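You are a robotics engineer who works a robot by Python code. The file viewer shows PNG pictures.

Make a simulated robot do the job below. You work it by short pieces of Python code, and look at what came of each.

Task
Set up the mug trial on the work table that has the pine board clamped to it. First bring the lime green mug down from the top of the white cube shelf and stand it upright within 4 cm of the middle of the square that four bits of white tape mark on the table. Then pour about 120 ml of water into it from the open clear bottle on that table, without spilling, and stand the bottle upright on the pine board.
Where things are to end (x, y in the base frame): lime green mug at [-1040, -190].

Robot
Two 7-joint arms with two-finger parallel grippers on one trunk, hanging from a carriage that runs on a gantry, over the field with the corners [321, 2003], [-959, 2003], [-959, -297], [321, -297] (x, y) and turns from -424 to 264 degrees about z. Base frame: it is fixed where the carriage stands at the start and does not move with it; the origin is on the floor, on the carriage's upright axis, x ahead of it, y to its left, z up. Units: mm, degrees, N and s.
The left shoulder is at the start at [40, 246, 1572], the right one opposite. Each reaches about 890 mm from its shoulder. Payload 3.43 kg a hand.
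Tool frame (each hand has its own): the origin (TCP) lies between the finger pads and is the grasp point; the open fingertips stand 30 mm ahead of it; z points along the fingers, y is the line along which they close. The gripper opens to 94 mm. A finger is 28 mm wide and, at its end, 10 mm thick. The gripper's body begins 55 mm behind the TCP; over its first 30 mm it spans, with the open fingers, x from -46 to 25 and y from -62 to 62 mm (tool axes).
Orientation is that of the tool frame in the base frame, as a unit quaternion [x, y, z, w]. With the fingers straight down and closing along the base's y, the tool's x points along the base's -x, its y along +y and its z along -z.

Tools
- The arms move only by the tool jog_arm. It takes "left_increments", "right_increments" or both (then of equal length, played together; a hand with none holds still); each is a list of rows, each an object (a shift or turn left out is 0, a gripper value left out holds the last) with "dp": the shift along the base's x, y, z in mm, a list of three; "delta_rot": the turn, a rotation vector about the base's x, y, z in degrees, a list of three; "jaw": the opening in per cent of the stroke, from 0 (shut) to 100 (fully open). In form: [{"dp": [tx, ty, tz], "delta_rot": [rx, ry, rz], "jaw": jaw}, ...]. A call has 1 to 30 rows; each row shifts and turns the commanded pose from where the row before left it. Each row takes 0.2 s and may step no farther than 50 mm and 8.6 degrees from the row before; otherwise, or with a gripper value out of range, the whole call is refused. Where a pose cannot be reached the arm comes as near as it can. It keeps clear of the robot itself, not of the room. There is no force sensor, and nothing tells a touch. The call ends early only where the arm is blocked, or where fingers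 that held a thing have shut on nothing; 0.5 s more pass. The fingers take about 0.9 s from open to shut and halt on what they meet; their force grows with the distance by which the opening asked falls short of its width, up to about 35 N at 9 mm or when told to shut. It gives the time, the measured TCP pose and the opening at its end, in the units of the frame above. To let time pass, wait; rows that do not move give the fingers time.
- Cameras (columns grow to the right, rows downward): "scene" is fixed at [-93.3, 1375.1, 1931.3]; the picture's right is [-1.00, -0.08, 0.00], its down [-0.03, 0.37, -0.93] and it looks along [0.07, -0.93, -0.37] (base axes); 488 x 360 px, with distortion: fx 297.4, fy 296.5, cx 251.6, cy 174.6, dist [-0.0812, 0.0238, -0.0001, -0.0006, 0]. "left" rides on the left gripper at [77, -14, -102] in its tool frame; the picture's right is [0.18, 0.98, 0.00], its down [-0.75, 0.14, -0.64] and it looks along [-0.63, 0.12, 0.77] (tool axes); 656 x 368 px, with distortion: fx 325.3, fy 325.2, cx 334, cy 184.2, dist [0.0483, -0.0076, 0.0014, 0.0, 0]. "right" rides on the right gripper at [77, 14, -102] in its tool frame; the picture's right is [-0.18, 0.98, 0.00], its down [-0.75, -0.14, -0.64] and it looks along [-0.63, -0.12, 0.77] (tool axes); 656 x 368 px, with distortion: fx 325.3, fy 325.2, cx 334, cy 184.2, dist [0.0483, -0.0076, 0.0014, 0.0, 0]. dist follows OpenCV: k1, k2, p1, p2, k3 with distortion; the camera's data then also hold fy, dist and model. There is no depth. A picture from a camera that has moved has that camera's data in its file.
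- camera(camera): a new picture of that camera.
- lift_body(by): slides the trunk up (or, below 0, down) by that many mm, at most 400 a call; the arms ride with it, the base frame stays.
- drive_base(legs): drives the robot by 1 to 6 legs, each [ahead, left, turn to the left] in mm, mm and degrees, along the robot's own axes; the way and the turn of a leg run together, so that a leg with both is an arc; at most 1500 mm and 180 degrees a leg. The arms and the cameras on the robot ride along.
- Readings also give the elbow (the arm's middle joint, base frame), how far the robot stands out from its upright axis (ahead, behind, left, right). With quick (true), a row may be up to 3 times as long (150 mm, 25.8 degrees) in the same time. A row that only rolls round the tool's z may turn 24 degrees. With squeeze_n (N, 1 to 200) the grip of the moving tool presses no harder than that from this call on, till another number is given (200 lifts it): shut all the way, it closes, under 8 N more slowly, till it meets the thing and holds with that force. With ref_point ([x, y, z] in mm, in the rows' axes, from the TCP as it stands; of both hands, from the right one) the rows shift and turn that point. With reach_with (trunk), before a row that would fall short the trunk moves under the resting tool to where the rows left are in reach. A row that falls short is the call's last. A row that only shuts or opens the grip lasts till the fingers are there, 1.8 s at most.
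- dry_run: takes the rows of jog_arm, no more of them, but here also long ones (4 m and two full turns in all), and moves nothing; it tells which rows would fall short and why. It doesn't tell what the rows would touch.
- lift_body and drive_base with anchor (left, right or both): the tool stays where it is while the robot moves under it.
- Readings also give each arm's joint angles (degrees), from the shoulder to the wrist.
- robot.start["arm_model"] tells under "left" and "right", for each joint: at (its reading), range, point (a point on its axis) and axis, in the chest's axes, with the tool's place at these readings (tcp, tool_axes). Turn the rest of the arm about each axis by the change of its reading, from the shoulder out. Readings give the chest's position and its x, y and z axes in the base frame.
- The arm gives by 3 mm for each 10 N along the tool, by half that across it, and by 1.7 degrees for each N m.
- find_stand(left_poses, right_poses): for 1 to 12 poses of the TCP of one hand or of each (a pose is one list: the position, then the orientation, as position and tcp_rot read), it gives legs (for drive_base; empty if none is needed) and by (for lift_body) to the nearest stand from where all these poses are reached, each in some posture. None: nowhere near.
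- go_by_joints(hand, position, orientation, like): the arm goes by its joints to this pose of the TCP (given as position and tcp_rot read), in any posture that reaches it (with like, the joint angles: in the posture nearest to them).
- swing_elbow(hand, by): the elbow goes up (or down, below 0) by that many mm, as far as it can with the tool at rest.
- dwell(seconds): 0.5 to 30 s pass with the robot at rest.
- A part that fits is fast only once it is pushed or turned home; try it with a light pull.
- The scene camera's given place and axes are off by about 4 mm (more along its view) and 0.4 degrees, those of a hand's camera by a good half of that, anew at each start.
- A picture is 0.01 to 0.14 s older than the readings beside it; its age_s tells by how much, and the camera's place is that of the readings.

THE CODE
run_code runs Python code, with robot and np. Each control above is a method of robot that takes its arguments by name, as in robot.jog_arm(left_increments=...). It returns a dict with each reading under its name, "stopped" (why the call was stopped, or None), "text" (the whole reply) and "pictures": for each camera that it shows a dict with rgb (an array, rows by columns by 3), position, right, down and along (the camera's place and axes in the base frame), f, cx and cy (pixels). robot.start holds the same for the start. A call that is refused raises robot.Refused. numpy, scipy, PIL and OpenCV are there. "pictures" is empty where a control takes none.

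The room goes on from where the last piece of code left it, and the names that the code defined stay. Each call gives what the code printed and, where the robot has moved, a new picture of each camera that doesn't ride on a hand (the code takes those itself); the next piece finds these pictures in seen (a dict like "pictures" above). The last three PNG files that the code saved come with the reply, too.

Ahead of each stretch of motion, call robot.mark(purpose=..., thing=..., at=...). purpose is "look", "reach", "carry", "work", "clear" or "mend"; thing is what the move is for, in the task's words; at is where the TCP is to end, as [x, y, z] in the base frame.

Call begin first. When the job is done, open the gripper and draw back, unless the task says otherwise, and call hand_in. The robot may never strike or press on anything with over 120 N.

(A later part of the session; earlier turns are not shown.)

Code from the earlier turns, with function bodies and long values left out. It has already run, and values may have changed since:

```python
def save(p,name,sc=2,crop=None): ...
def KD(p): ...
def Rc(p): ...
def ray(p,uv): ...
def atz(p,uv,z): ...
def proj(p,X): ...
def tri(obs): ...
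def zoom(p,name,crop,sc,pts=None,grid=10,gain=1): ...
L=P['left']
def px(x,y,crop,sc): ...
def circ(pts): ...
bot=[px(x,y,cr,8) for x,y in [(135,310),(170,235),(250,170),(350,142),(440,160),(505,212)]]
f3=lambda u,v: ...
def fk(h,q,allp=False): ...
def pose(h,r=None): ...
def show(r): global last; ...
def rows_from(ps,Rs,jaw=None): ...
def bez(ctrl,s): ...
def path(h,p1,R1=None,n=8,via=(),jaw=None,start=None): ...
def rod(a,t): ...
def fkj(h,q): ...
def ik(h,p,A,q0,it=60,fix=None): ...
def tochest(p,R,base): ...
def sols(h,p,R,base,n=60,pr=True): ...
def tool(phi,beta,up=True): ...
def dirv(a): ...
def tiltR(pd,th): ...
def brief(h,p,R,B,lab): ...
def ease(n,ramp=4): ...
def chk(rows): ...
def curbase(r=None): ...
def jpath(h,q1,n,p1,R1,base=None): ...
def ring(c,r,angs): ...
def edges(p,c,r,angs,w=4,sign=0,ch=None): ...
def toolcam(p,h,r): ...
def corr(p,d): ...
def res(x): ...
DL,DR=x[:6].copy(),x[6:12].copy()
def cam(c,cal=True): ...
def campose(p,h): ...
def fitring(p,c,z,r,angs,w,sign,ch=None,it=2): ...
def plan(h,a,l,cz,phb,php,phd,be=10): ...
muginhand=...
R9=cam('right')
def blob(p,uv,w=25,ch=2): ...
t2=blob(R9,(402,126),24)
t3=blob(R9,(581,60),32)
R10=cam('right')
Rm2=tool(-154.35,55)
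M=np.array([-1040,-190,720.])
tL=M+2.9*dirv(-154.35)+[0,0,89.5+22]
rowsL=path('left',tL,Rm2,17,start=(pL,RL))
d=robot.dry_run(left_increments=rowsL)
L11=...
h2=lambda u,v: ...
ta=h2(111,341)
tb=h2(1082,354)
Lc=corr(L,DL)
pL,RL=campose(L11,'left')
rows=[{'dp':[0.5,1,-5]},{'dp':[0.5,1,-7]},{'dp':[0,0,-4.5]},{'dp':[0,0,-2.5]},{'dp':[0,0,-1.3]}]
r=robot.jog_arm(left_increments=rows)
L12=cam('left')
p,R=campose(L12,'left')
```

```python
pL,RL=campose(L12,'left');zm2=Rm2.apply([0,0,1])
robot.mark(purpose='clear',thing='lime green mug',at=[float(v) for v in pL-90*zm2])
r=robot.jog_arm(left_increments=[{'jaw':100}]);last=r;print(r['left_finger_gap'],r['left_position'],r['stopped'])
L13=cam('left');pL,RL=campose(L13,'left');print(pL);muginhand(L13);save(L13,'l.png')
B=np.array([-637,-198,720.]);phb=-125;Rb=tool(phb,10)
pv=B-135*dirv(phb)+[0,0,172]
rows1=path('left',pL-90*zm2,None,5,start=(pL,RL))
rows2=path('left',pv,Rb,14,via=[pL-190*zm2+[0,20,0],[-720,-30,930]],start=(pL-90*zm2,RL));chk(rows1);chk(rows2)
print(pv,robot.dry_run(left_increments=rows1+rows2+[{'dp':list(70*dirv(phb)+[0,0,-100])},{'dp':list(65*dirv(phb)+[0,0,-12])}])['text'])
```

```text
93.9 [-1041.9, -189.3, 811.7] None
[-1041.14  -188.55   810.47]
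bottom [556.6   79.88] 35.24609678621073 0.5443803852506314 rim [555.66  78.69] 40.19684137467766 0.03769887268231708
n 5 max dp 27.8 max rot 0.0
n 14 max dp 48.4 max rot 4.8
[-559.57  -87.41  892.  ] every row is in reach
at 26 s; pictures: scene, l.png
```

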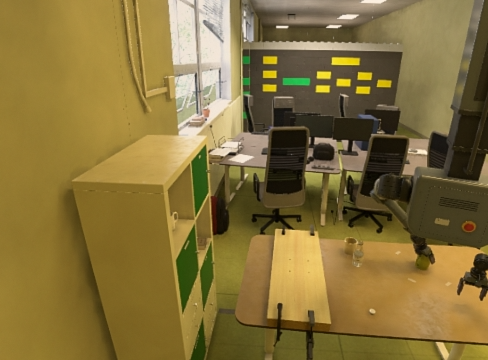

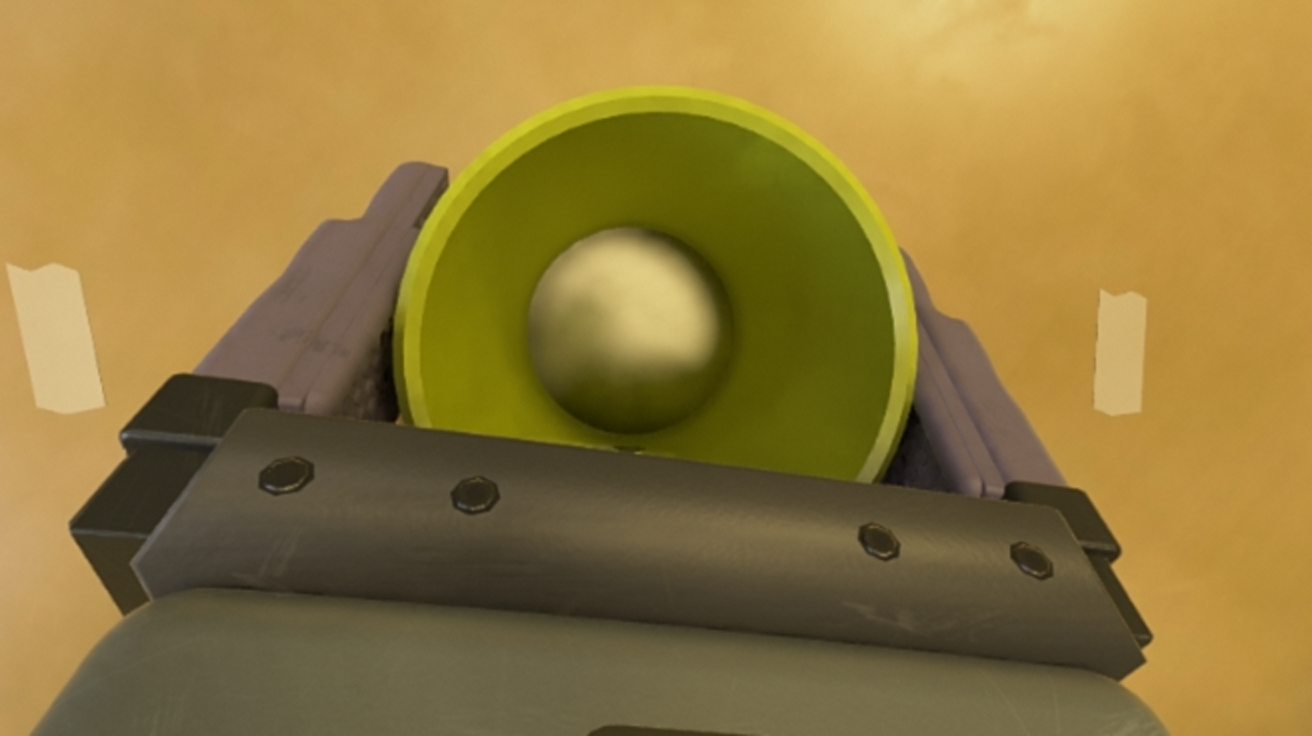

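```python
r=robot.jog_arm(left_increments=rows1);last=r;print(r['stopped'])
L14=cam('left')
robot.mark(purpose='reach',thing='open clear bottle',at=[-637,-198,780])
r=robot.jog_arm(left_increments=rows2);show(r)
L15=cam('left');print(pv,campose(L15,'left')[0]);save(L14,'a.png');save(L15,'l.png')
```

```text
None
time_s: 30.9
left_position: [-560.5, -89.9, 892.3]
left_tcp_rot: [-0.356, 0.679, -0.295, -0.571]
left_finger_gap: 93.9
left_joint angles: [-15.7, 62.2, -82.3, 91.7, 79.0, 15.8, -123.2]
left_elbow: [-328.1, 62.9, 1211.8]
right_position: [-1138.2, 131.2, 820.5]
right_tcp_rot: [0.816, 0.578, 0.0, 0.0]
right_finger_gap: 93.7
right_joint angles: [-30.9, 17.5, 0.3, 114.7, -64.7, -73.2, 72.7]
right_elbow: [-1130.2, 443.4, 1096.8]
left joints allow a turn about the tool's z of: [50.0, -300.0]
trunk travel left (down, up): [-544.0, 237.0]
robot x, y, heading: [-835.5, 235.1, -109.3]
stands out: [271.0, 167.0, 602.0, 413.0]
chest position: [-835.7, 235.3, 1390.8]
chest axes: [[-0.3314, -0.9435, 0.0], [0.9435, -0.3314, -0.0001], [0.0001, 0.0, 1.0]]
stopped None
[-559.57  -87.41  892.  ] [-560.94  -87.34  892.26]
at 31 s; pictures: scene, a.png, l.png
```

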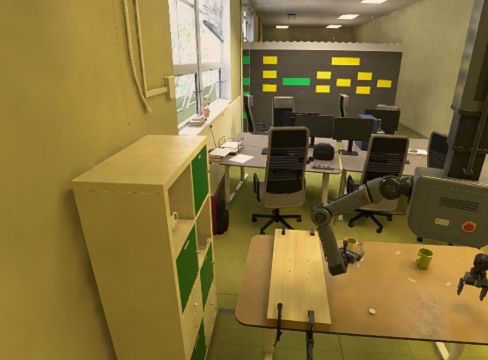

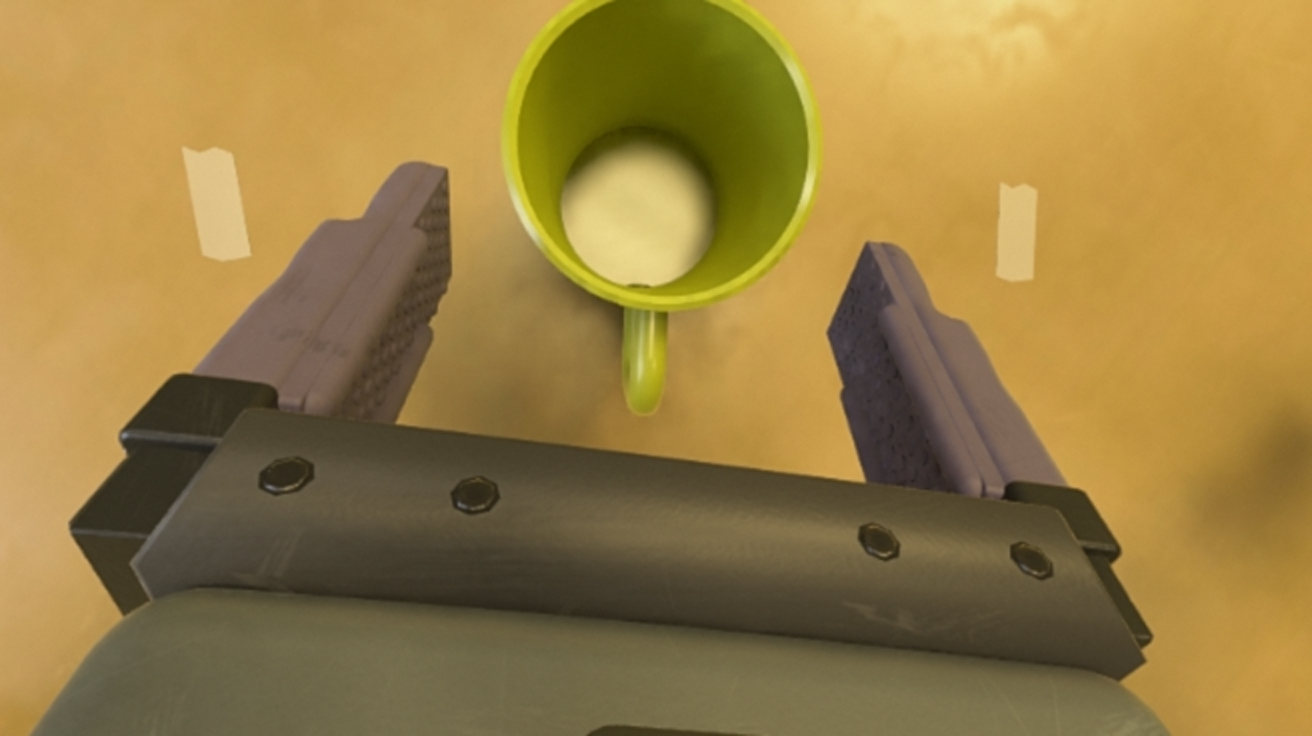

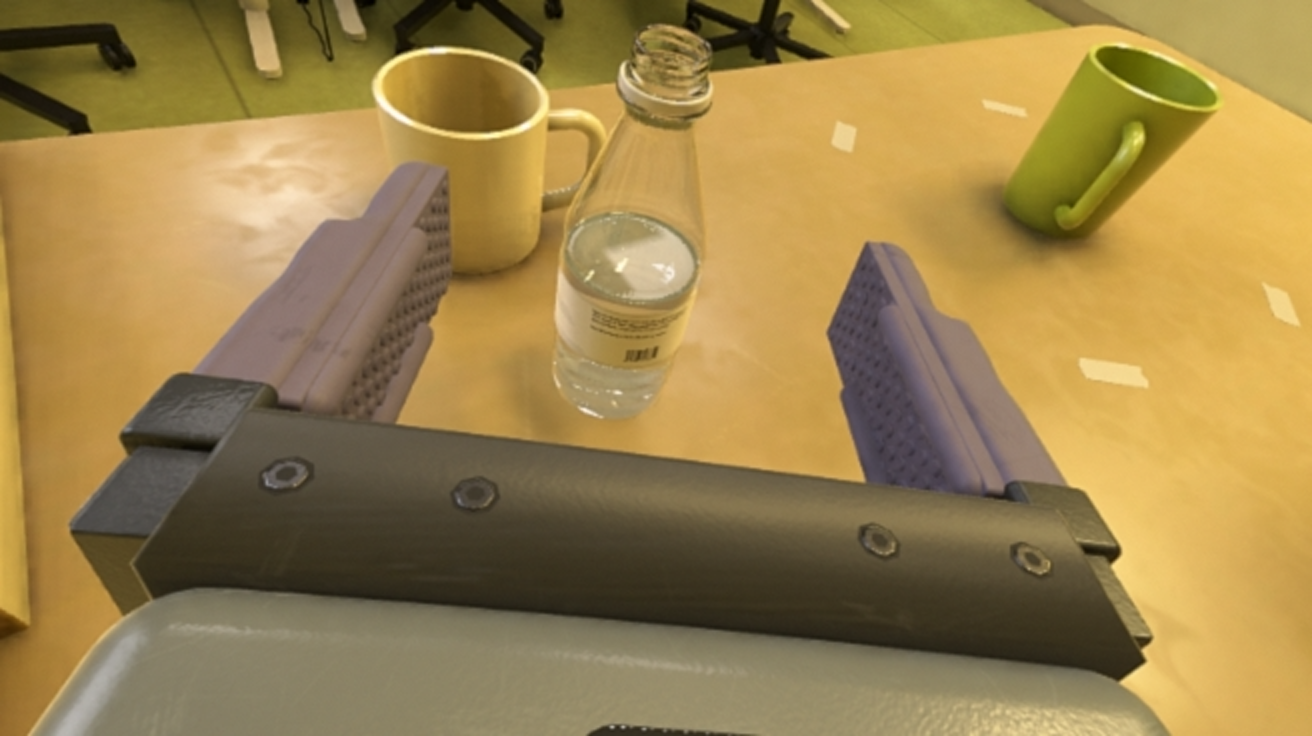

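```python
def avg(c,n=6):
    ps=[cam(c) for _ in range(n)];p=ps[-1];p['rgb']=np.mean([np.asarray(q['rgb']).astype(np.float32) for q in ps],0);return p
L15a=avg('left')
zoom(L15a,'a.png',(265,5,375,115),10,None,10)
zoom(L15a,'b.png',(260,100,370,215),10,None,10)
an=[a for a in range(0,360,5) if abs(a-205)>40]
print(fitring(L14,[-1039,-188],831.5,39.9,an,2,1)[:3])
for z in [829,831,833]: print(z,fitring(L14,[-1039,-188],z,39.9,an,2,1)[:2],fitring(L13,[-1039,-188],z,39.9,range(90,320,5),2,1)[:2])
```

```text
(array([-1039.29,  -188.05]), np.float64(39.82754118477058), np.float64(0.05416564688120678))
829 (array([-1039.93,  -188.16]), np.float64(40.37432332620322)) (array([-1039.31,  -187.36]), np.float64(40.72062595934307))
831 (array([-1039.42,  -188.07]), np.float64(39.93508682696778)) (array([-1039.32,  -187.62]), np.float64(39.98875514852843))
833 (array([-1038.91,  -187.98]), np.float64(39.49820056759297)) (array([-1039.34,  -187.88]), np.float64(39.252864372606865))
at 31 s; pictures: a.png, b.png
```

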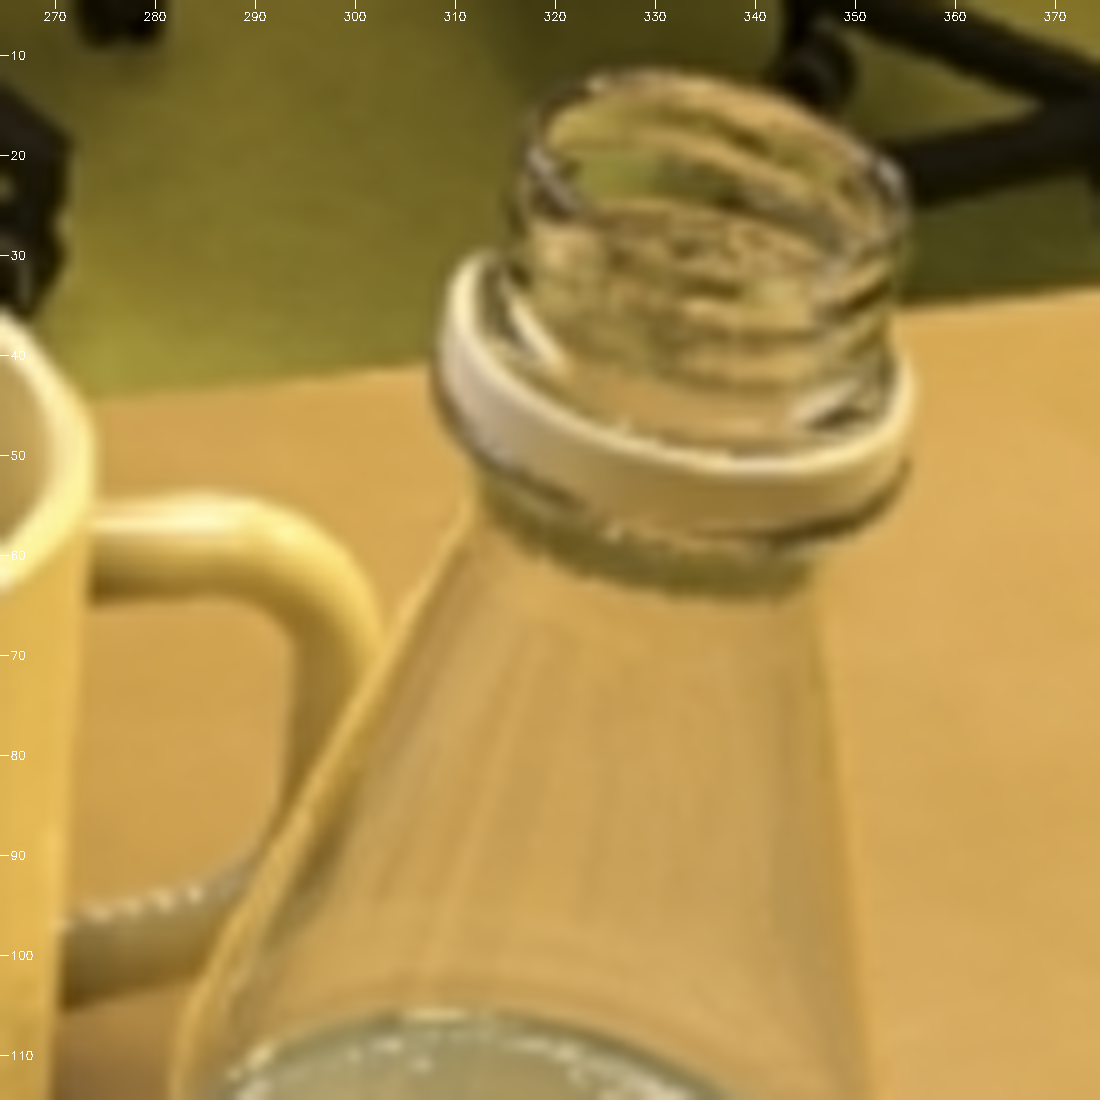

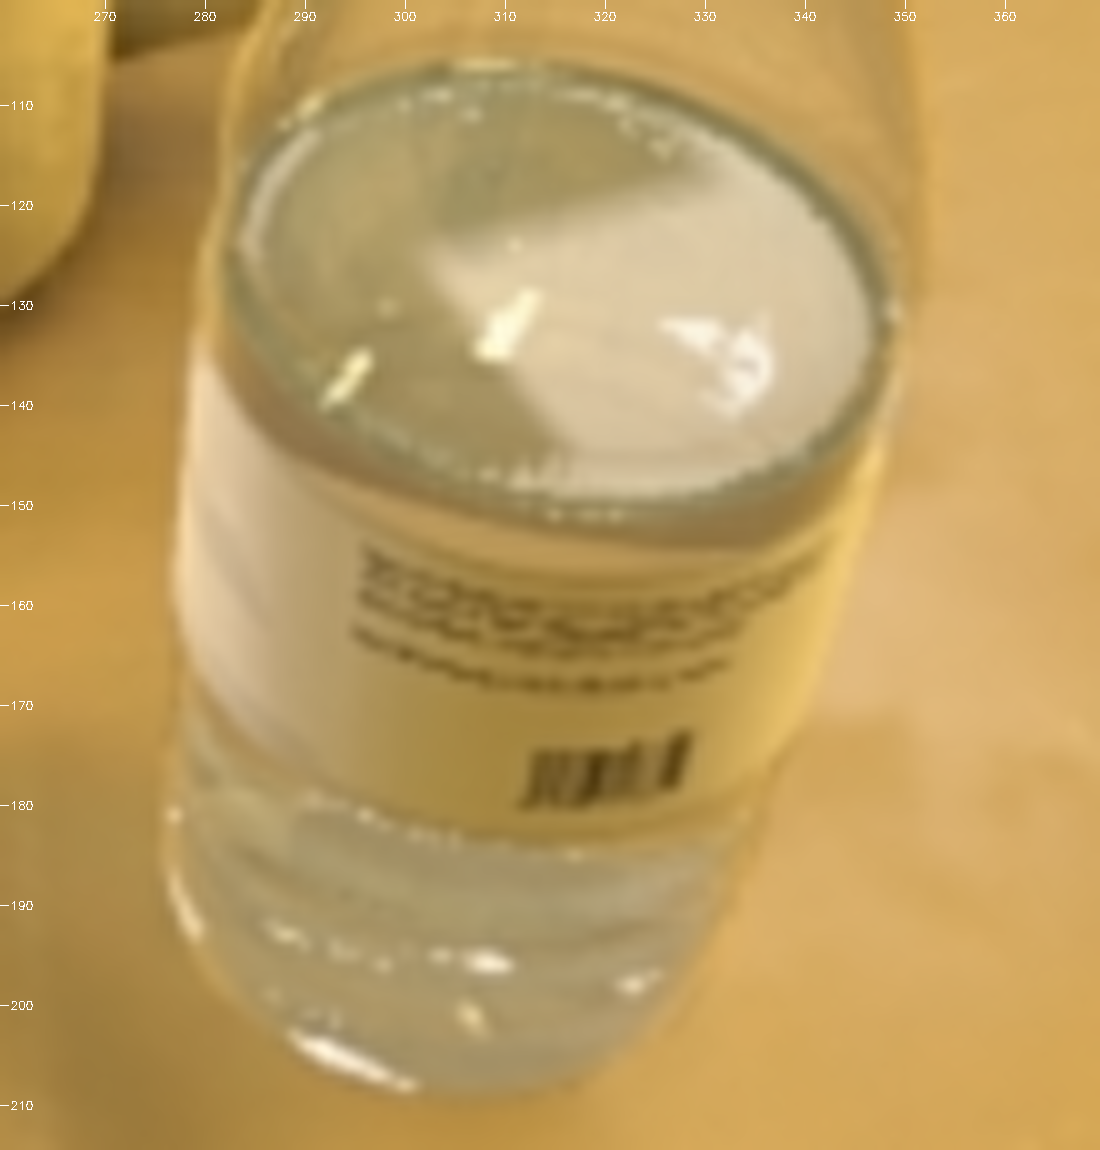

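```python
A_=lambda l:[px(x,y,(265,5),10) for x,y in l];B_=lambda l:[px(x,y,(260,100),10) for x,y in l]
wat=B_([(222,260),(245,170),(320,100),(420,66),(520,60),(640,85),(760,148),(850,225),(895,320),(870,420),(800,485),(700,520),(600,524),(480,500),(370,450),(270,370)])
base=B_([(185,950),(240,1015),(320,1070),(410,1100),(490,1104),(580,1083),(660,1030),(715,955)])
mouth=A_([(525,140),(555,98),(650,68),(760,88),(860,140),(908,200)])
for z in [722,725,728]: print('base',z,circ([atz(L15,u,z) for u in base]))
for z in [795,800,805,810]: print('water',z,circ([atz(L15,u,z) for u in wat]))
for z in [885,890,895,900]: print('mouth',z,circ([atz(L15,u,z) for u in mouth]))
def rz(p,uv,c):
    o,d=ray(p,uv);t=((np.array(c)-o[:2])@d[:2])/(d[:2]@d[:2]);X=o+t*d
    return np.linalg.norm(X[:2]-c),X[2]
cB=circ([atz(L15,u,725) for u in base])[0]
left=A_([(478,495),(420,585),(385,650),(325,760),(265,860),(215,940),(180,1010)])+B_([(222,130),(200,260),(190,370),(174,590),(178,670),(160,850)])
right=A_([(822,560),(835,700),(852,850),(868,1000)])+B_([(925,100),(930,200),(912,350),(890,440),(815,690),(765,810),(735,920)])
for l in (left,right): print([(round(r,1),round(z-722,1)) for r,z in [map(float,rz(L15,u,cB)) for u in l]])
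print('label',[float(atz(L15,u,z)[:2].__sub__(cB).__pow__(2).sum()**.5) for u,z in zip(B_([(610,578),(540,845)]),[797,757])])
print('tapes',tri([(L15,h2(844,136)),(L11,ta),(L14,h2(216,205))]),tri([(L15,h2(1113,372)),(R9,t3)]),atz(L15,h2(1004,108),722))
print('cream',circ([atz(L15,h2(*u),815) for u in [(373,88),(440,47),(549,98),(480,140),(400,118),(510,60)]]),circ([atz(L15,h2(*u),724) for u in [(455,273),(490,273),(520,262),(538,242)]]))
print('board edge',atz(L15,h2(28,628),722))
```

```text
base 722 (array([-634.52, -192.35]), np.float64(29.098212805651727), np.float64(0.24167030027123315))
base 725 (array([-632.99, -190.44]), np.float64(28.769029430360405), np.float64(0.2389363232506073))
base 728 (array([-631.47, -188.52]), np.float64(28.439846055062457), np.float64(0.2362023462300548))
water 795 (array([-641.28, -200.6 ]), np.float64(30.44192880221989), np.float64(0.48959533619281975))
water 800 (array([-637.58, -195.98]), np.float64(29.649935176002263), np.float64(0.47685776006200103))
water 805 (array([-633.89, -191.36]), np.float64(28.85794154978393), np.float64(0.4641201839311787))
water 810 (array([-630.2 , -186.74]), np.float64(28.06594792358455), np.float64(0.45138260780034223))
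mouth 885 (array([-647.6 , -208.36]), np.float64(13.576984832421491), np.float64(0.3819714970633473))
mouth 890 (array([-640.35, -199.29]), np.float64(12.912654143442666), np.float64(0.3632813835411526))
mouth 895 (array([-633.09, -190.23]), np.float64(12.24832345442089), np.float64(0.3445912700190456))
mouth 900 (array([-625.84, -181.16]), np.float64(11.583992765444872), np.float64(0.32590115649703255))
[(11.8, 148.0), (14.9, 140.7), (16.8, 135.3), (20.1, 125.8), (23.7, 116.7), (26.9, 109.1), (29.1, 102.3), (29.2, 95.3), (30.2, 81.6), (30.2, 69.2), (30.1, 41.5), (29.1, 30.4), (29.3, 2.9)]
[(12.4, 149.1), (15.6, 139.2), (19.6, 128.0), (23.7, 115.9), (25.3, 111.8), (28.0, 103.0), (30.1, 87.9), (30.6, 77.7), (30.8, 45.3), (29.6, 26.9), (29.9, 9.4)]
label [26.21979276459584, 22.213598799150965]
tapes (array([-942.28, -328.7 ,  722.57]), [np.float64(1.230989446594155), np.float64(1.1568786181735689), np.float64(1.1883130417476528)]) (array([-928.41,  -60.32,  722.6 ]), [np.float64(0.8195367764240491), np.float64(0.8195367764239995)]) [-1154.51  -318.12   722.  ]
cream (array([-611.84, -312.47]), np.float64(40.11476307917077), np.float64(0.6673626007761531)) (array([-614.28, -322.85]), np.float64(40.56406798609831), np.float64(0.09105803750502156))
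board edge [-403.89 -179.99  722.  ]
at 31 s; pictures: none, as the robot has not moved
```

```python
B=np.array([-633.3,-190.8,722.]);zb=Rb.apply([0,0,1]);GB=B+[0,0,58]
pL,RL=campose(L15,'left')
t1=GB-68*zb
rows=path('left',t1,Rb,7,via=[GB-105*zb+[0,0,5]],start=(pL,RL));chk(rows)
d=robot.dry_run(left_increments=rows+[{'dp':list(68*zb)}]);print(d['text'])
if 'every' in d['text']:
    robot.mark(purpose='reach',thing='open clear bottle',at=[float(v) for v in GB])
    r=robot.jog_arm(left_increments=rows);show(r)
    L16=avg('left');print(t1,campose(L16,'left')[0])
    zoom(L16,'a.png',(220,0,440,220),5,proj(L16,np.r_[ring([*B[:2],805.7],28.8,range(0,360,10)),ring([*B[:2],725],28.8,range(0,360,10))]),20)
```

```text
n 7 max dp 28.8 max rot 0.1
every row is in reach
time_s: 32.5
left_position: [-594.2, -138.4, 792.4]
left_tcp_rot: [-0.351, 0.681, -0.297, -0.57]
left_finger_gap: 93.9
left_joint angles: [-14.1, 42.8, -66.1, 65.2, 64.7, 25.3, -118.9]
left_elbow: [-402.1, 97.2, 1127.3]
right_position: [-1138.1, 131.2, 820.5]
right_tcp_rot: [0.816, 0.578, 0.0, 0.0]
right_finger_gap: 93.7
right_joint angles: [-30.9, 17.8, 0.0, 114.6, -64.2, -73.1, 72.6]
right_elbow: [-1134.7, 446.7, 1099.6]
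left joints allow a turn about the tool's z of: [60.0, -360.0]
trunk travel left (down, up): [-544.0, 237.0]
robot x, y, heading: [-835.5, 235.1, -109.3]
stands out: [318.0, 167.0, 532.0, 415.0]
chest position: [-835.2, 235.5, 1392.1]
chest axes: [[-0.3314, -0.9435, 0.0], [0.9435, -0.3314, 0.0], [0.0, 0.0, 1.0]]
stopped None
[-594.89 -135.94  791.81] [-594.28 -137.03  790.4 ]
at 33 s; pictures: scene, a.png
```

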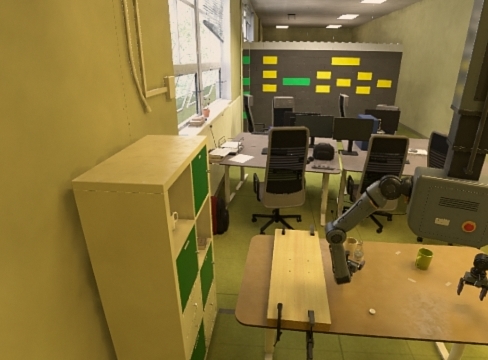

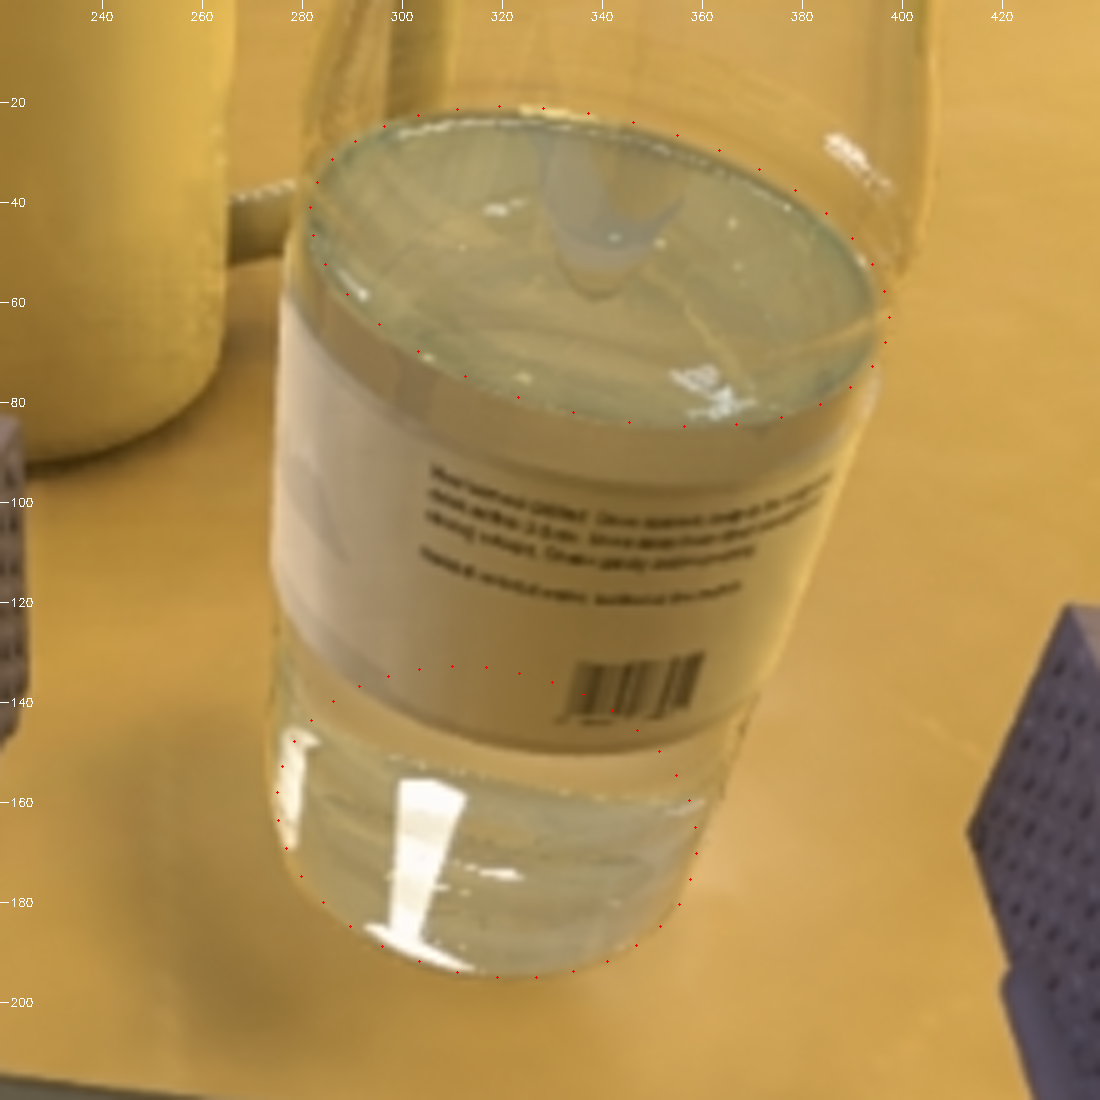

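```python
pL,RL=campose(L16,'left');print(np.degrees((RL*Rb.inv()).as_rotvec()))
B=np.array([-633.0,-191.0,722.]);GB=B+[0,0,58]
rows=path('left',GB,Rb,5,start=(pL,RL));chk(rows)
r=robot.jog_arm(left_increments=rows);show(r)
L17=cam('left');p,R=campose(L17,'left');print(GB,p,np.degrees((R*Rb.inv()).as_rotvec()))
zoom(L17,'a.png',(150,0,520,250),3,proj(L17,np.r_[ring([*B[:2],805.7],28.6,range(0,360,10)),ring([*B[:2],725],28.8,range(0,360,10))]),20)
```

```text
[-0.02 -0.26  0.  ]
n 5 max dp 20.8 max rot 0.1
time_s: 34.0
left_position: [-633.2, -191.0, 782.2]
left_tcp_rot: [-0.353, 0.677, -0.297, -0.574]
left_finger_gap: 93.9
left_joint angles: [-7.1, 39.0, -65.5, 61.3, 58.4, 24.3, -119.7]
left_elbow: [-428.6, 71.9, 1111.2]
right_position: [-1138.1, 131.4, 820.5]
right_tcp_rot: [0.816, 0.578, 0.0, 0.0]
right_finger_gap: 93.7
right_joint angles: [-30.9, 17.8, 0.0, 114.6, -64.3, -73.1, 72.6]
right_elbow: [-1134.7, 446.7, 1099.6]
left joints allow a turn about the tool's z of: [60.0, -360.0]
trunk travel left (down, up): [-544.0, 237.0]
robot x, y, heading: [-835.5, 235.1, -109.3]
stands out: [381.0, 167.0, 514.0, 415.0]
chest position: [-835.2, 235.6, 1392.1]
chest axes: [[-0.3314, -0.9435, -0.0001], [0.9435, -0.3314, 0.0], [0.0, -0.0001, 1.0]]
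stopped None
[-633. -191.  780.] [-630.8  -189.99  779.9 ] [-0.18  0.41 -0.01]
at 34 s; pictures: scene, a.png
```

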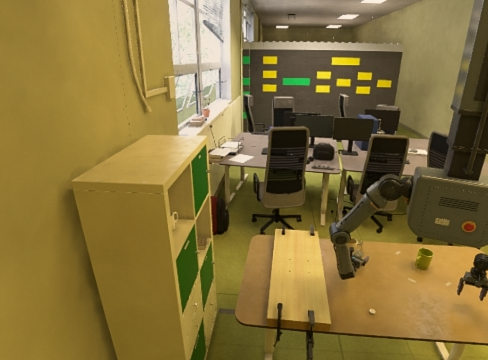

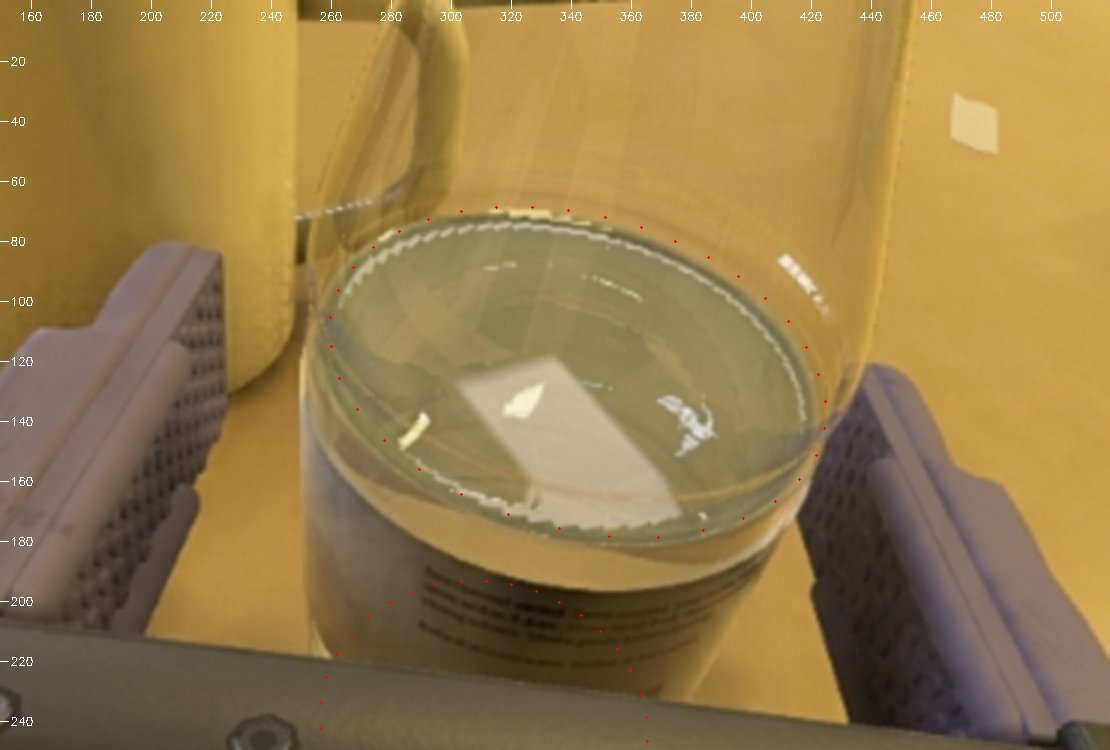

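```python
r=robot.jog_arm(left_increments=[{'jaw':0}],squeeze_n=16);show(r)
L18=avg('left');p,R=campose(L18,'left');print(GB,p,np.degrees((R*Rb.inv()).as_rotvec()))
zoom(L18,'a.png',(190,0,480,250),4,proj(L18,np.r_[ring([*B[:2],805.7],28.6,range(0,360,10))]),20)
```

```text
time_s: 36.4
left_position: [-633.2, -192.5, 782.2]
left_tcp_rot: [-0.352, 0.679, -0.297, -0.571]
left_finger_gap: 61.3
left_joint angles: [-7.1, 39.4, -65.7, 61.9, 58.2, 23.7, -120.2]
left_elbow: [-426.5, 72.8, 1110.4]
right_position: [-1138.2, 131.3, 820.5]
right_tcp_rot: [0.816, 0.578, 0.0, 0.0]
right_finger_gap: 93.7
right_joint angles: [-30.9, 17.8, 0.0, 114.6, -64.3, -73.1, 72.6]
right_elbow: [-1134.7, 446.7, 1099.6]
left joints allow a turn about the tool's z of: [60.0, -360.0]
trunk travel left (down, up): [-544.0, 237.0]
robot x, y, heading: [-835.5, 235.1, -109.3]
stands out: [377.0, 167.0, 516.0, 415.0]
chest position: [-835.3, 235.5, 1392.1]
chest axes: [[-0.3314, -0.9435, 0.0], [0.9435, -0.3314, -0.0001], [0.0001, 0.0, 1.0]]
stopped None
[-633. -191.  780.] [-632.92 -190.36  780.67] [-0.06  0.03 -0.04]
at 36 s; pictures: scene, a.png
```

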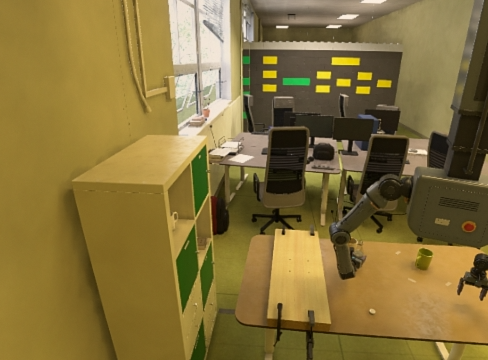

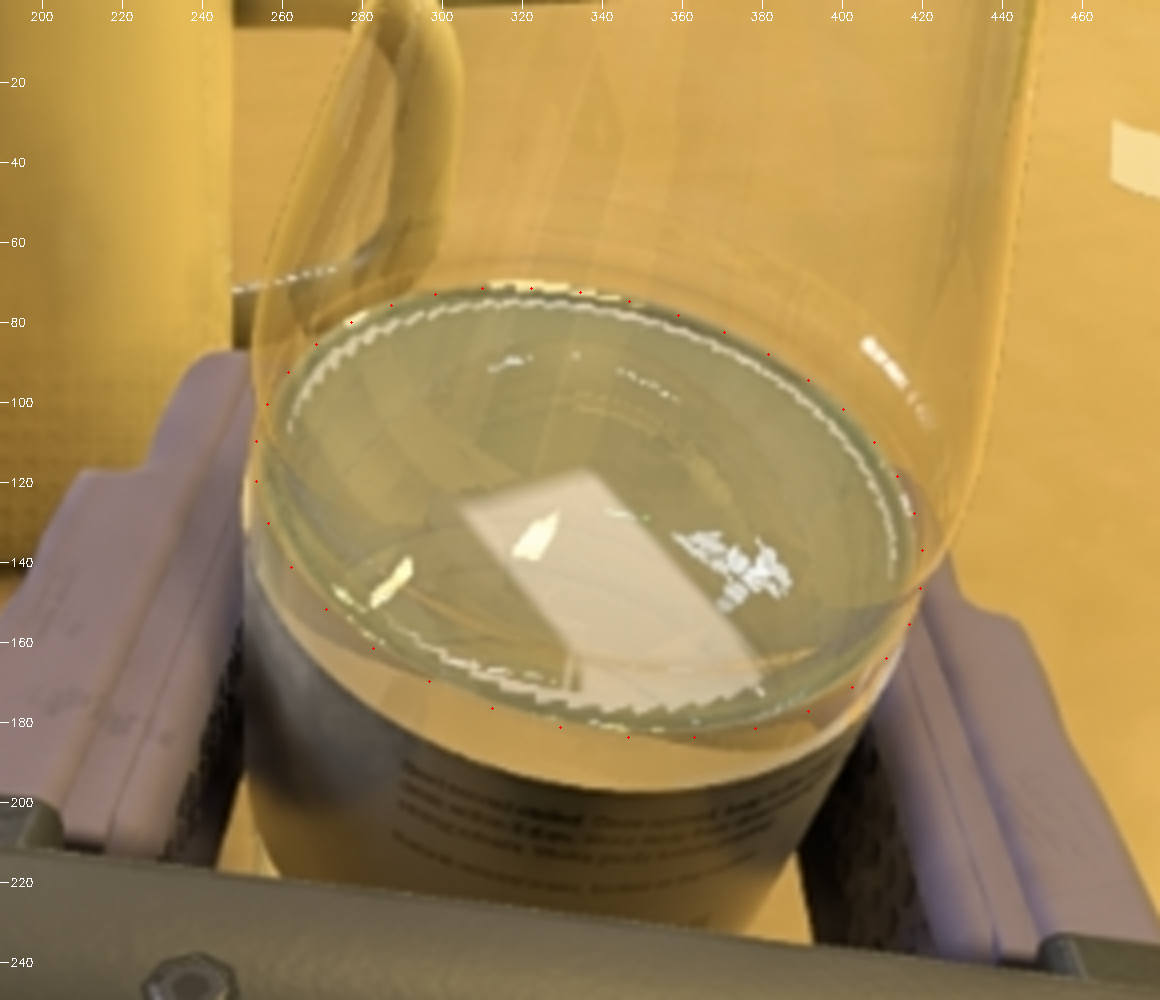

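```python
pG,RG=campose(L18,'left')
zz=np.array([2,6,97,103,110,116,127,140,148.5,173]);rr_=np.array([26,28.6,28.6,27.4,25.2,22.7,18.8,14.2,11,11.])
zs=np.arange(2.25,173,.5);rs=np.interp(zs,zz,rr_)
def Vplane(th,head=0):
    t=np.radians(th);lv=173*np.cos(t)-11*np.sin(t)+head
    u=np.clip((lv-zs*np.cos(t))/np.sin(t)/rs,-1,1)
    return (rs**2*(np.arcsin(u)+np.pi/2+u*np.sqrt(1-u*u))).sum()*.5/1000
V0=(np.pi*rs[zs<83.8]**2).sum()*.5/1000;print('V0',V0,'cap',(np.pi*rs**2).sum()*.5/1000)
for th in range(70,96,2): print(th,[round(V0-Vplane(th,h)) for h in(0,1.5,3)])
def Vmug(h): r0=33.85;r1=r0+h*(39.9-33.85)/104.5;return np.pi*h*(r0*r0+r0*r1+r1*r1)/3000
print([(h,round(Vmug(h))) for h in(10,20,25,30,31.6,35)])
MR=np.array([-1039.3,-187.9,831.2])
pR,RR=campose(cam('right'),'right')
for az in [150,162]:
    Ro=tool(az+180,74,False);po=MR+185*dirv(az)+[0,0,250]-Ro.apply([77,14,-102]);print(az,po);sols('right',po,Ro,curbase())
    rowsR=path('right',po,Ro,15,via=[[-1160,0,960]],start=(pR,RR));chk(rowsR);print(robot.dry_run(right_increments=rowsR)['text'])
```

```text
V0 209.80893470094446 cap 323.726166469858
70 [-83, -88, -93]
72 [-74, -80, -86]
74 [-62, -69, -76]
76 [-46, -55, -63]
78 [-25, -36, -46]
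80 [-1, -12, -23]
82 [25, 14, 2]
84 [53, 41, 29]
86 [80, 68, 57]
88 [107, 96, 84]
90 [132, 122, 111]
92 [156, 147, 136]
94 [177, 169, 160]
[(10, 37), (20, 74), (25, 94), (30, 114), (31.6, 120), (35, 134)]
150 [-1118.07  -158.59  1004.38]
   [ 102.   32. -132.  105.  -37.    3.   81.] elbow [ 337. -407.   41.] margin 15.0
   [  91.   38. -116.  104.  -49.   -1.   75.] elbow [ 325. -433.   -7.] margin 31.0
   [ 77.  41. -96. 102. -63.  -7.  68.] elbow [ 307. -446.  -66.] margin 21.0
   [ 64.  41. -77. 100. -73. -14.  64.] elbow [ 291. -443. -117.] margin 11.0
   [ 54.  38. -64.  99. -81. -19.  61.] elbow [ 279. -433. -154.] margin 3.0
   [  12.    1.  -18.  104.   48. -115. -105.] elbow [ 140. -239. -325.] margin 0.0
   [   8.  -10.   -5.  107.   18. -112.  -89.] elbow [ 117. -186. -326.] margin 3.0
   [   8.  -18.    5.  107.   -7. -111.  -76.] elbow [ 114. -144. -316.] margin 4.0
   [   9.  -23.   12.  106.  -22. -112.  -68.] elbow [ 119. -120. -306.] margin 0.0
n 15 max dp 29.6 max rot 6.6
every row is in reach
162 [-1122.44  -175.61  1004.38]
   [ 109.   22. -147.  101.  -23.   14.   76.] elbow [ 352. -356.   81.] margin 0.0
   [  90.   36. -114.   97.  -52.    5.   60.] elbow [ 332. -420.  -12.] margin 32.0
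   [ 79.  38. -98.  96. -63.  -1.  55.] elbow [ 320. -430.  -58.] margin 21.0
   [ 66.  38. -79.  93. -75.  -9.  49.] elbow [ 305. -428. -110.] margin 9.0
   [ 58.  36. -66.  92. -82. -15.  46.] elbow [ 295. -420. -143.] margin 2.0
   [  14.   -6.  -10.  100.   32. -115. -109.] elbow [ 151. -207. -319.] margin 0.0
   [  13.  -10.   -4.  101.   18. -114. -101.] elbow [ 143. -185. -318.] margin 1.0
   [  12.  -17.    5.  101.   -4. -113.  -89.] elbow [ 140. -151. -311.] margin 2.0
   [  14.  -22.   13.  101.  -21. -114.  -80.] elbow [ 144. -125. -301.] margin 1.0
n 15 max dp 30.1 max rot 7.6
every row is in reach
at 36 s; pictures: scene
```

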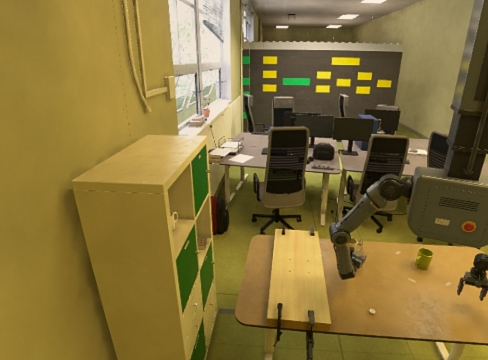

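```python
az=158;Ro=tool(az+180,74,False);po=MR+185*dirv(az)+[0,0,250]-Ro.apply([77,14,-102])
rowsR=path('right',po,Ro,14,via=[[-1160,0,960]],start=(pR,RR));chk(rowsR);d=robot.dry_run(right_increments=rowsR);print(d['text'])
if 'every' in d['text']:
    robot.mark(purpose='look',thing='water level in the lime green mug',at=[float(v) for v in po])
    r=robot.jog_arm(right_increments=rowsR);show(r)
    R20=cam('right');print(po,campose(R20,'right')[0])
    zoom(R20,'r.png',(0,0,656,368),2,proj(R20,np.r_[ring(MR,39.9,range(0,360,10)),ring(MR-[0,0,104.5],33.85,range(-100,60,10))]),40)
```

```text
n 14 max dp 32.5 max rot 7.9
every row is in reach
time_s: 42.0
left_position: [-633.0, -191.8, 782.3]
left_tcp_rot: [-0.352, 0.679, -0.298, -0.571]
left_finger_gap: 61.2
left_joint angles: [-7.1, 39.7, -65.8, 62.5, 58.2, 23.5, -120.3]
left_elbow: [-429.4, 73.4, 1112.1]
right_position: [-1121.3, -168.8, 1006.2]
right_tcp_rot: [0.187, 0.972, -0.025, 0.137]
right_finger_gap: 93.7
right_joint angles: [68.4, 38.9, -82.3, 96.6, -72.3, -8.3, 55.3]
right_elbow: [-1348.0, 91.9, 1290.3]
right joints allow a turn about the tool's z of: [120.0, -250.0]
trunk travel left (down, up): [-544.0, 237.0]
robot x, y, heading: [-835.5, 235.1, -109.3]
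stands out: [542.0, 94.0, 518.0, 509.0]
chest position: [-835.6, 234.5, 1390.0]
chest axes: [[-0.3314, -0.9435, 0.0], [0.9435, -0.3314, 0.0001], [0.0, 0.0001, 1.0]]
stopped None
[-1121.38  -169.84  1004.38] [-1120.47  -169.11  1005.3 ]
at 42 s; pictures: scene, r.png
```

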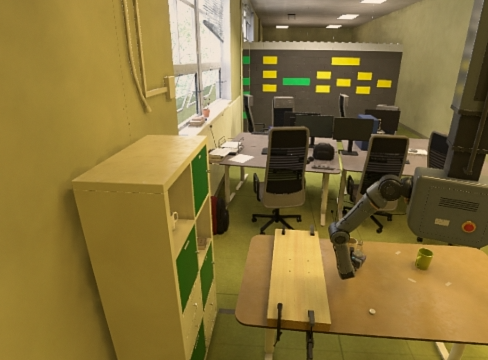

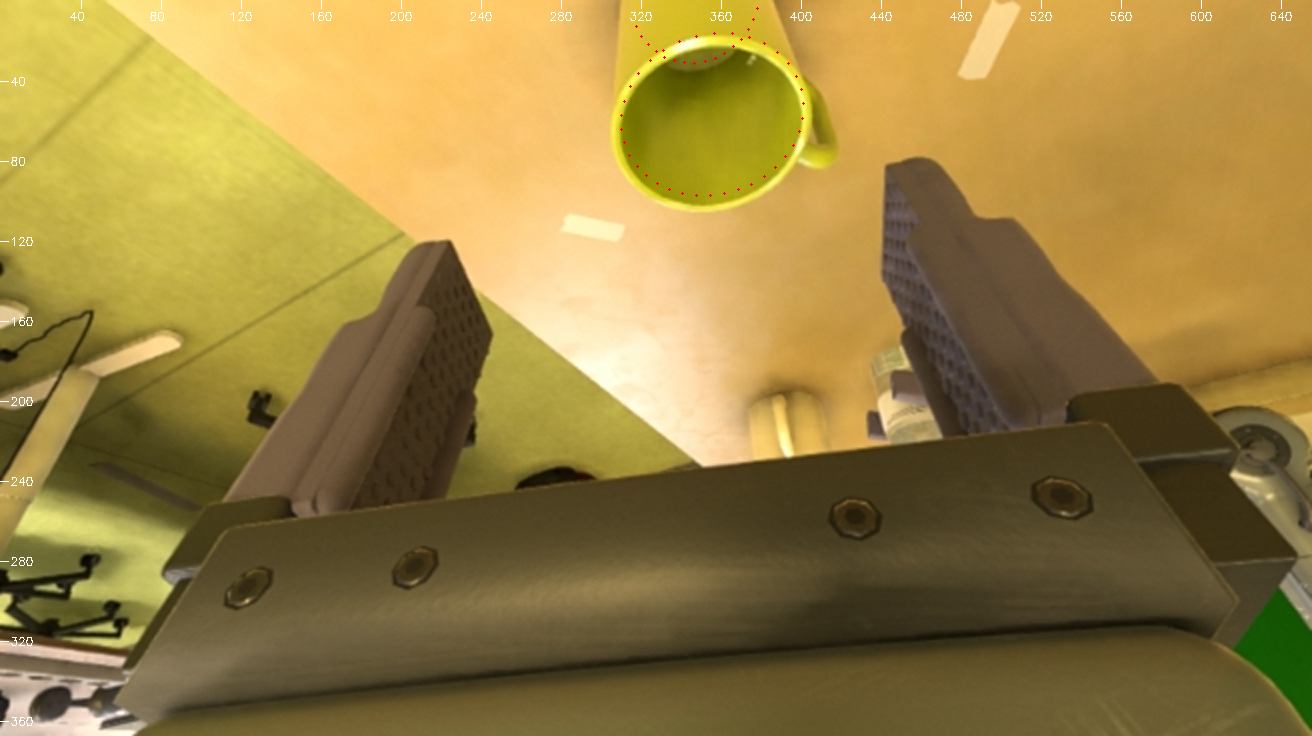

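```python
R21=avg('right');print(campose(R21,'right')[0])
zoom(R21,'a.png',(295,0,425,115),8,proj(R21,np.r_[ring(MR,39.9,range(0,360,10)),ring(MR-[0,0,104.5],33.85,range(-100,60,10))]),10)
L19=cam('left');pL,RL=campose(L19,'left');print(pL,np.degrees((RL*Rb.inv()).as_rotvec()))
HM=722+173-pG[2];print('mouth above TCP',HM)
phP=-178;pd=phP+90
def pourpose(th,lipback,liph):
    t=np.radians(th);lip=MR-lipback*dirv(pd)+[0,0,liph]
    T=tiltR(pd,th);off=T.apply(np.array([0,0,HM])+12.3*dirv(pd))
    return lip-off,T*tool(phP,10)
for th,h in[(70,30),(76,23),(82,19),(90,16)]: print(th,pourpose(th,14,h)[0])
def sm(x): x=np.clip(x,0,1);return x*x*(3-2*x)
pE,RE=pourpose(70,22,32)
n=24;ss=ease(n,5)
ctrl=[pL,pL+[0,0,75],[-760,-40,850],[-1060,10,838],pE]
fine=np.array([bez(ctrl,s) for s in np.linspace(0,1,400)]);arc=np.r_[0,np.cumsum(np.linalg.norm(np.diff(fine,axis=0),axis=1))]
tt=np.linspace(0,1,n+1);u=1-(1-sm(tt))**1.6
ps=[np.array([np.interp(x*arc[-1],arc,fine[:,k]) for k in range(3)]) for x in u]
ths=70*sm((tt-.35)/.65);phs=phb+(phP-phb)*sm(tt/.65)
Rs=[tiltR(f+90,t)*tool(f,10) for f,t in zip(phs,ths)];Rs[0]=RL
for p,R,t in list(zip(ps,Rs,ths)):
    mo=p+(R*Rb.inv()).apply([0,0,HM]);print(p.round(0),round(t),'mouth',mo.round(0),'cam',(p+R.apply([77,-14,-102])).round(0),'low corner',(p+R.apply([-46,-62,-55])).round(0))
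rows=rows_from(ps,Rs);chk(rows)
seq=[(pE,RE),pourpose(78,14,22),pourpose(86,14,18),pourpose(95,14,16)]
print(robot.dry_run(left_increments=rows+rows_from([s[0] for s in seq],[s[1] for s in seq]))['text'])
pR,RR=campose(R21,'right');print('right tips',pR+RR.apply([0,57,30]),pR+RR.apply([0,-57,30]))
```

```text
[-1120.47  -169.11  1005.3 ]
[-632.41 -191.18  780.41] [-0.07 -0.03 -0.13]
mouth above TCP 114.33393874194303
70 [-1043.68   -62.33   833.65]
76 [-1043.76   -60.06   838.47]
82 [-1043.8    -59.05   846.47]
90 [-1043.78   -59.64   859.5 ]
[-632. -191.  780.] 0 mouth [-632. -191.  895.] cam [-571. -128.  874.] low corner [-546. -176.  745.]
[-633. -191.  784.] 0 mouth [-633. -191.  899.] cam [-570. -128.  878.] low corner [-546. -177.  749.]
[-635. -189.  795.] 0 mouth [-635. -189.  910.] cam [-571. -128.  889.] low corner [-548. -177.  760.]
[-643. -181.  809.] 0 mouth [-643. -181.  923.] cam [-576. -123.  903.] low corner [-555. -173.  773.]
[-658. -167.  821.] 0 mouth [-658. -167.  935.] cam [-588. -114.  914.] low corner [-570. -165.  785.]
[-679. -151.  829.] 0 mouth [-679. -151.  943.] cam [-605. -103.  923.] low corner [-592. -155.  793.]
[-705. -133.  835.] 0 mouth [-705. -133.  949.] cam [-627.  -91.  929.] low corner [-618. -144.  799.]
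[-734. -115.  839.] 0 mouth [-734. -115.  953.] cam [-653.  -80.  933.] low corner [-648. -134.  803.]
[-766.  -98.  841.] 0 mouth [-766.  -98.  956.] cam [-682.  -70.  935.] low corner [-682. -124.  806.]
[-799.  -82.  843.] 0 mouth [-798.  -82.  957.] cam [-713.  -62.  936.] low corner [-718. -115.  807.]
[-832.  -68.  843.] 2 mouth [-831.  -72.  958.] cam [-744.  -58.  936.] low corner [-755. -107.  805.]
[-865.  -56.  843.] 5 mouth [-863.  -66.  957.] cam [-776.  -58.  935.] low corner [-792.  -99.  802.]
[-898.  -46.  843.] 9 mouth [-895.  -64.  955.] cam [-807.  -61.  933.] low corner [-827.  -90.  797.]
[-928.  -38.  842.] 15 mouth [-925.  -67.  952.] cam [-837.  -66.  929.] low corner [-861.  -82.  792.]
[-955.  -33.  841.] 21 mouth [-953.  -73.  948.] cam [-866.  -74.  924.] low corner [-891.  -75.  786.]
[-980.  -30.  840.] 27 mouth [-978.  -82.  942.] cam [-891.  -82.  917.] low corner [-916.  -67.  780.]
[-1001.   -30.   839.] 34 mouth [-999.  -93.  934.] cam [-912.  -90.  909.] low corner [-938.  -59.  775.]
[-1019.   -31.   838.] 40 mouth [-1016.  -105.   925.] cam [-929.  -99.  900.] low corner [-956.  -53.  771.]
[-1032.   -35.   837.] 47 mouth [-1029.  -118.   915.] cam [-942. -110.  891.] low corner [-969.  -49.  767.]
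[-1041.   -41.   836.] 53 mouth [-1038.  -132.   905.] cam [-951. -121.  882.] low corner [-978.  -47.  765.]
[-1044.   -47.   836.] 59 mouth [-1041.  -144.   896.] cam [-954. -131.  873.] low corner [-982.  -46.  764.]
[-1044.   -51.   836.] 63 mouth [-1041.  -153.   887.] cam [-954. -138.  865.] low corner [-983.  -45.  764.]
[-1044.   -53.   836.] 67 mouth [-1040.  -159.   881.] cam [-954. -142.  860.] low corner [-982.  -43.  765.]
[-1044.   -54.   836.] 69 mouth [-1040.  -161.   876.] cam [-954. -144.  856.] low corner [-982.  -41.  765.]
[-1044.   -54.   836.] 70 mouth [-1040.  -162.   875.] cam [-954. -144.  854.] low corner [-982.  -40.  765.]
n 24 max dp 36.7 max rot 6.7
every row is in reach
right tips [-1091.66  -119.17   976.57] [-1134.05  -224.99   976.3 ]
at 42 s; pictures: scene, a.png
```

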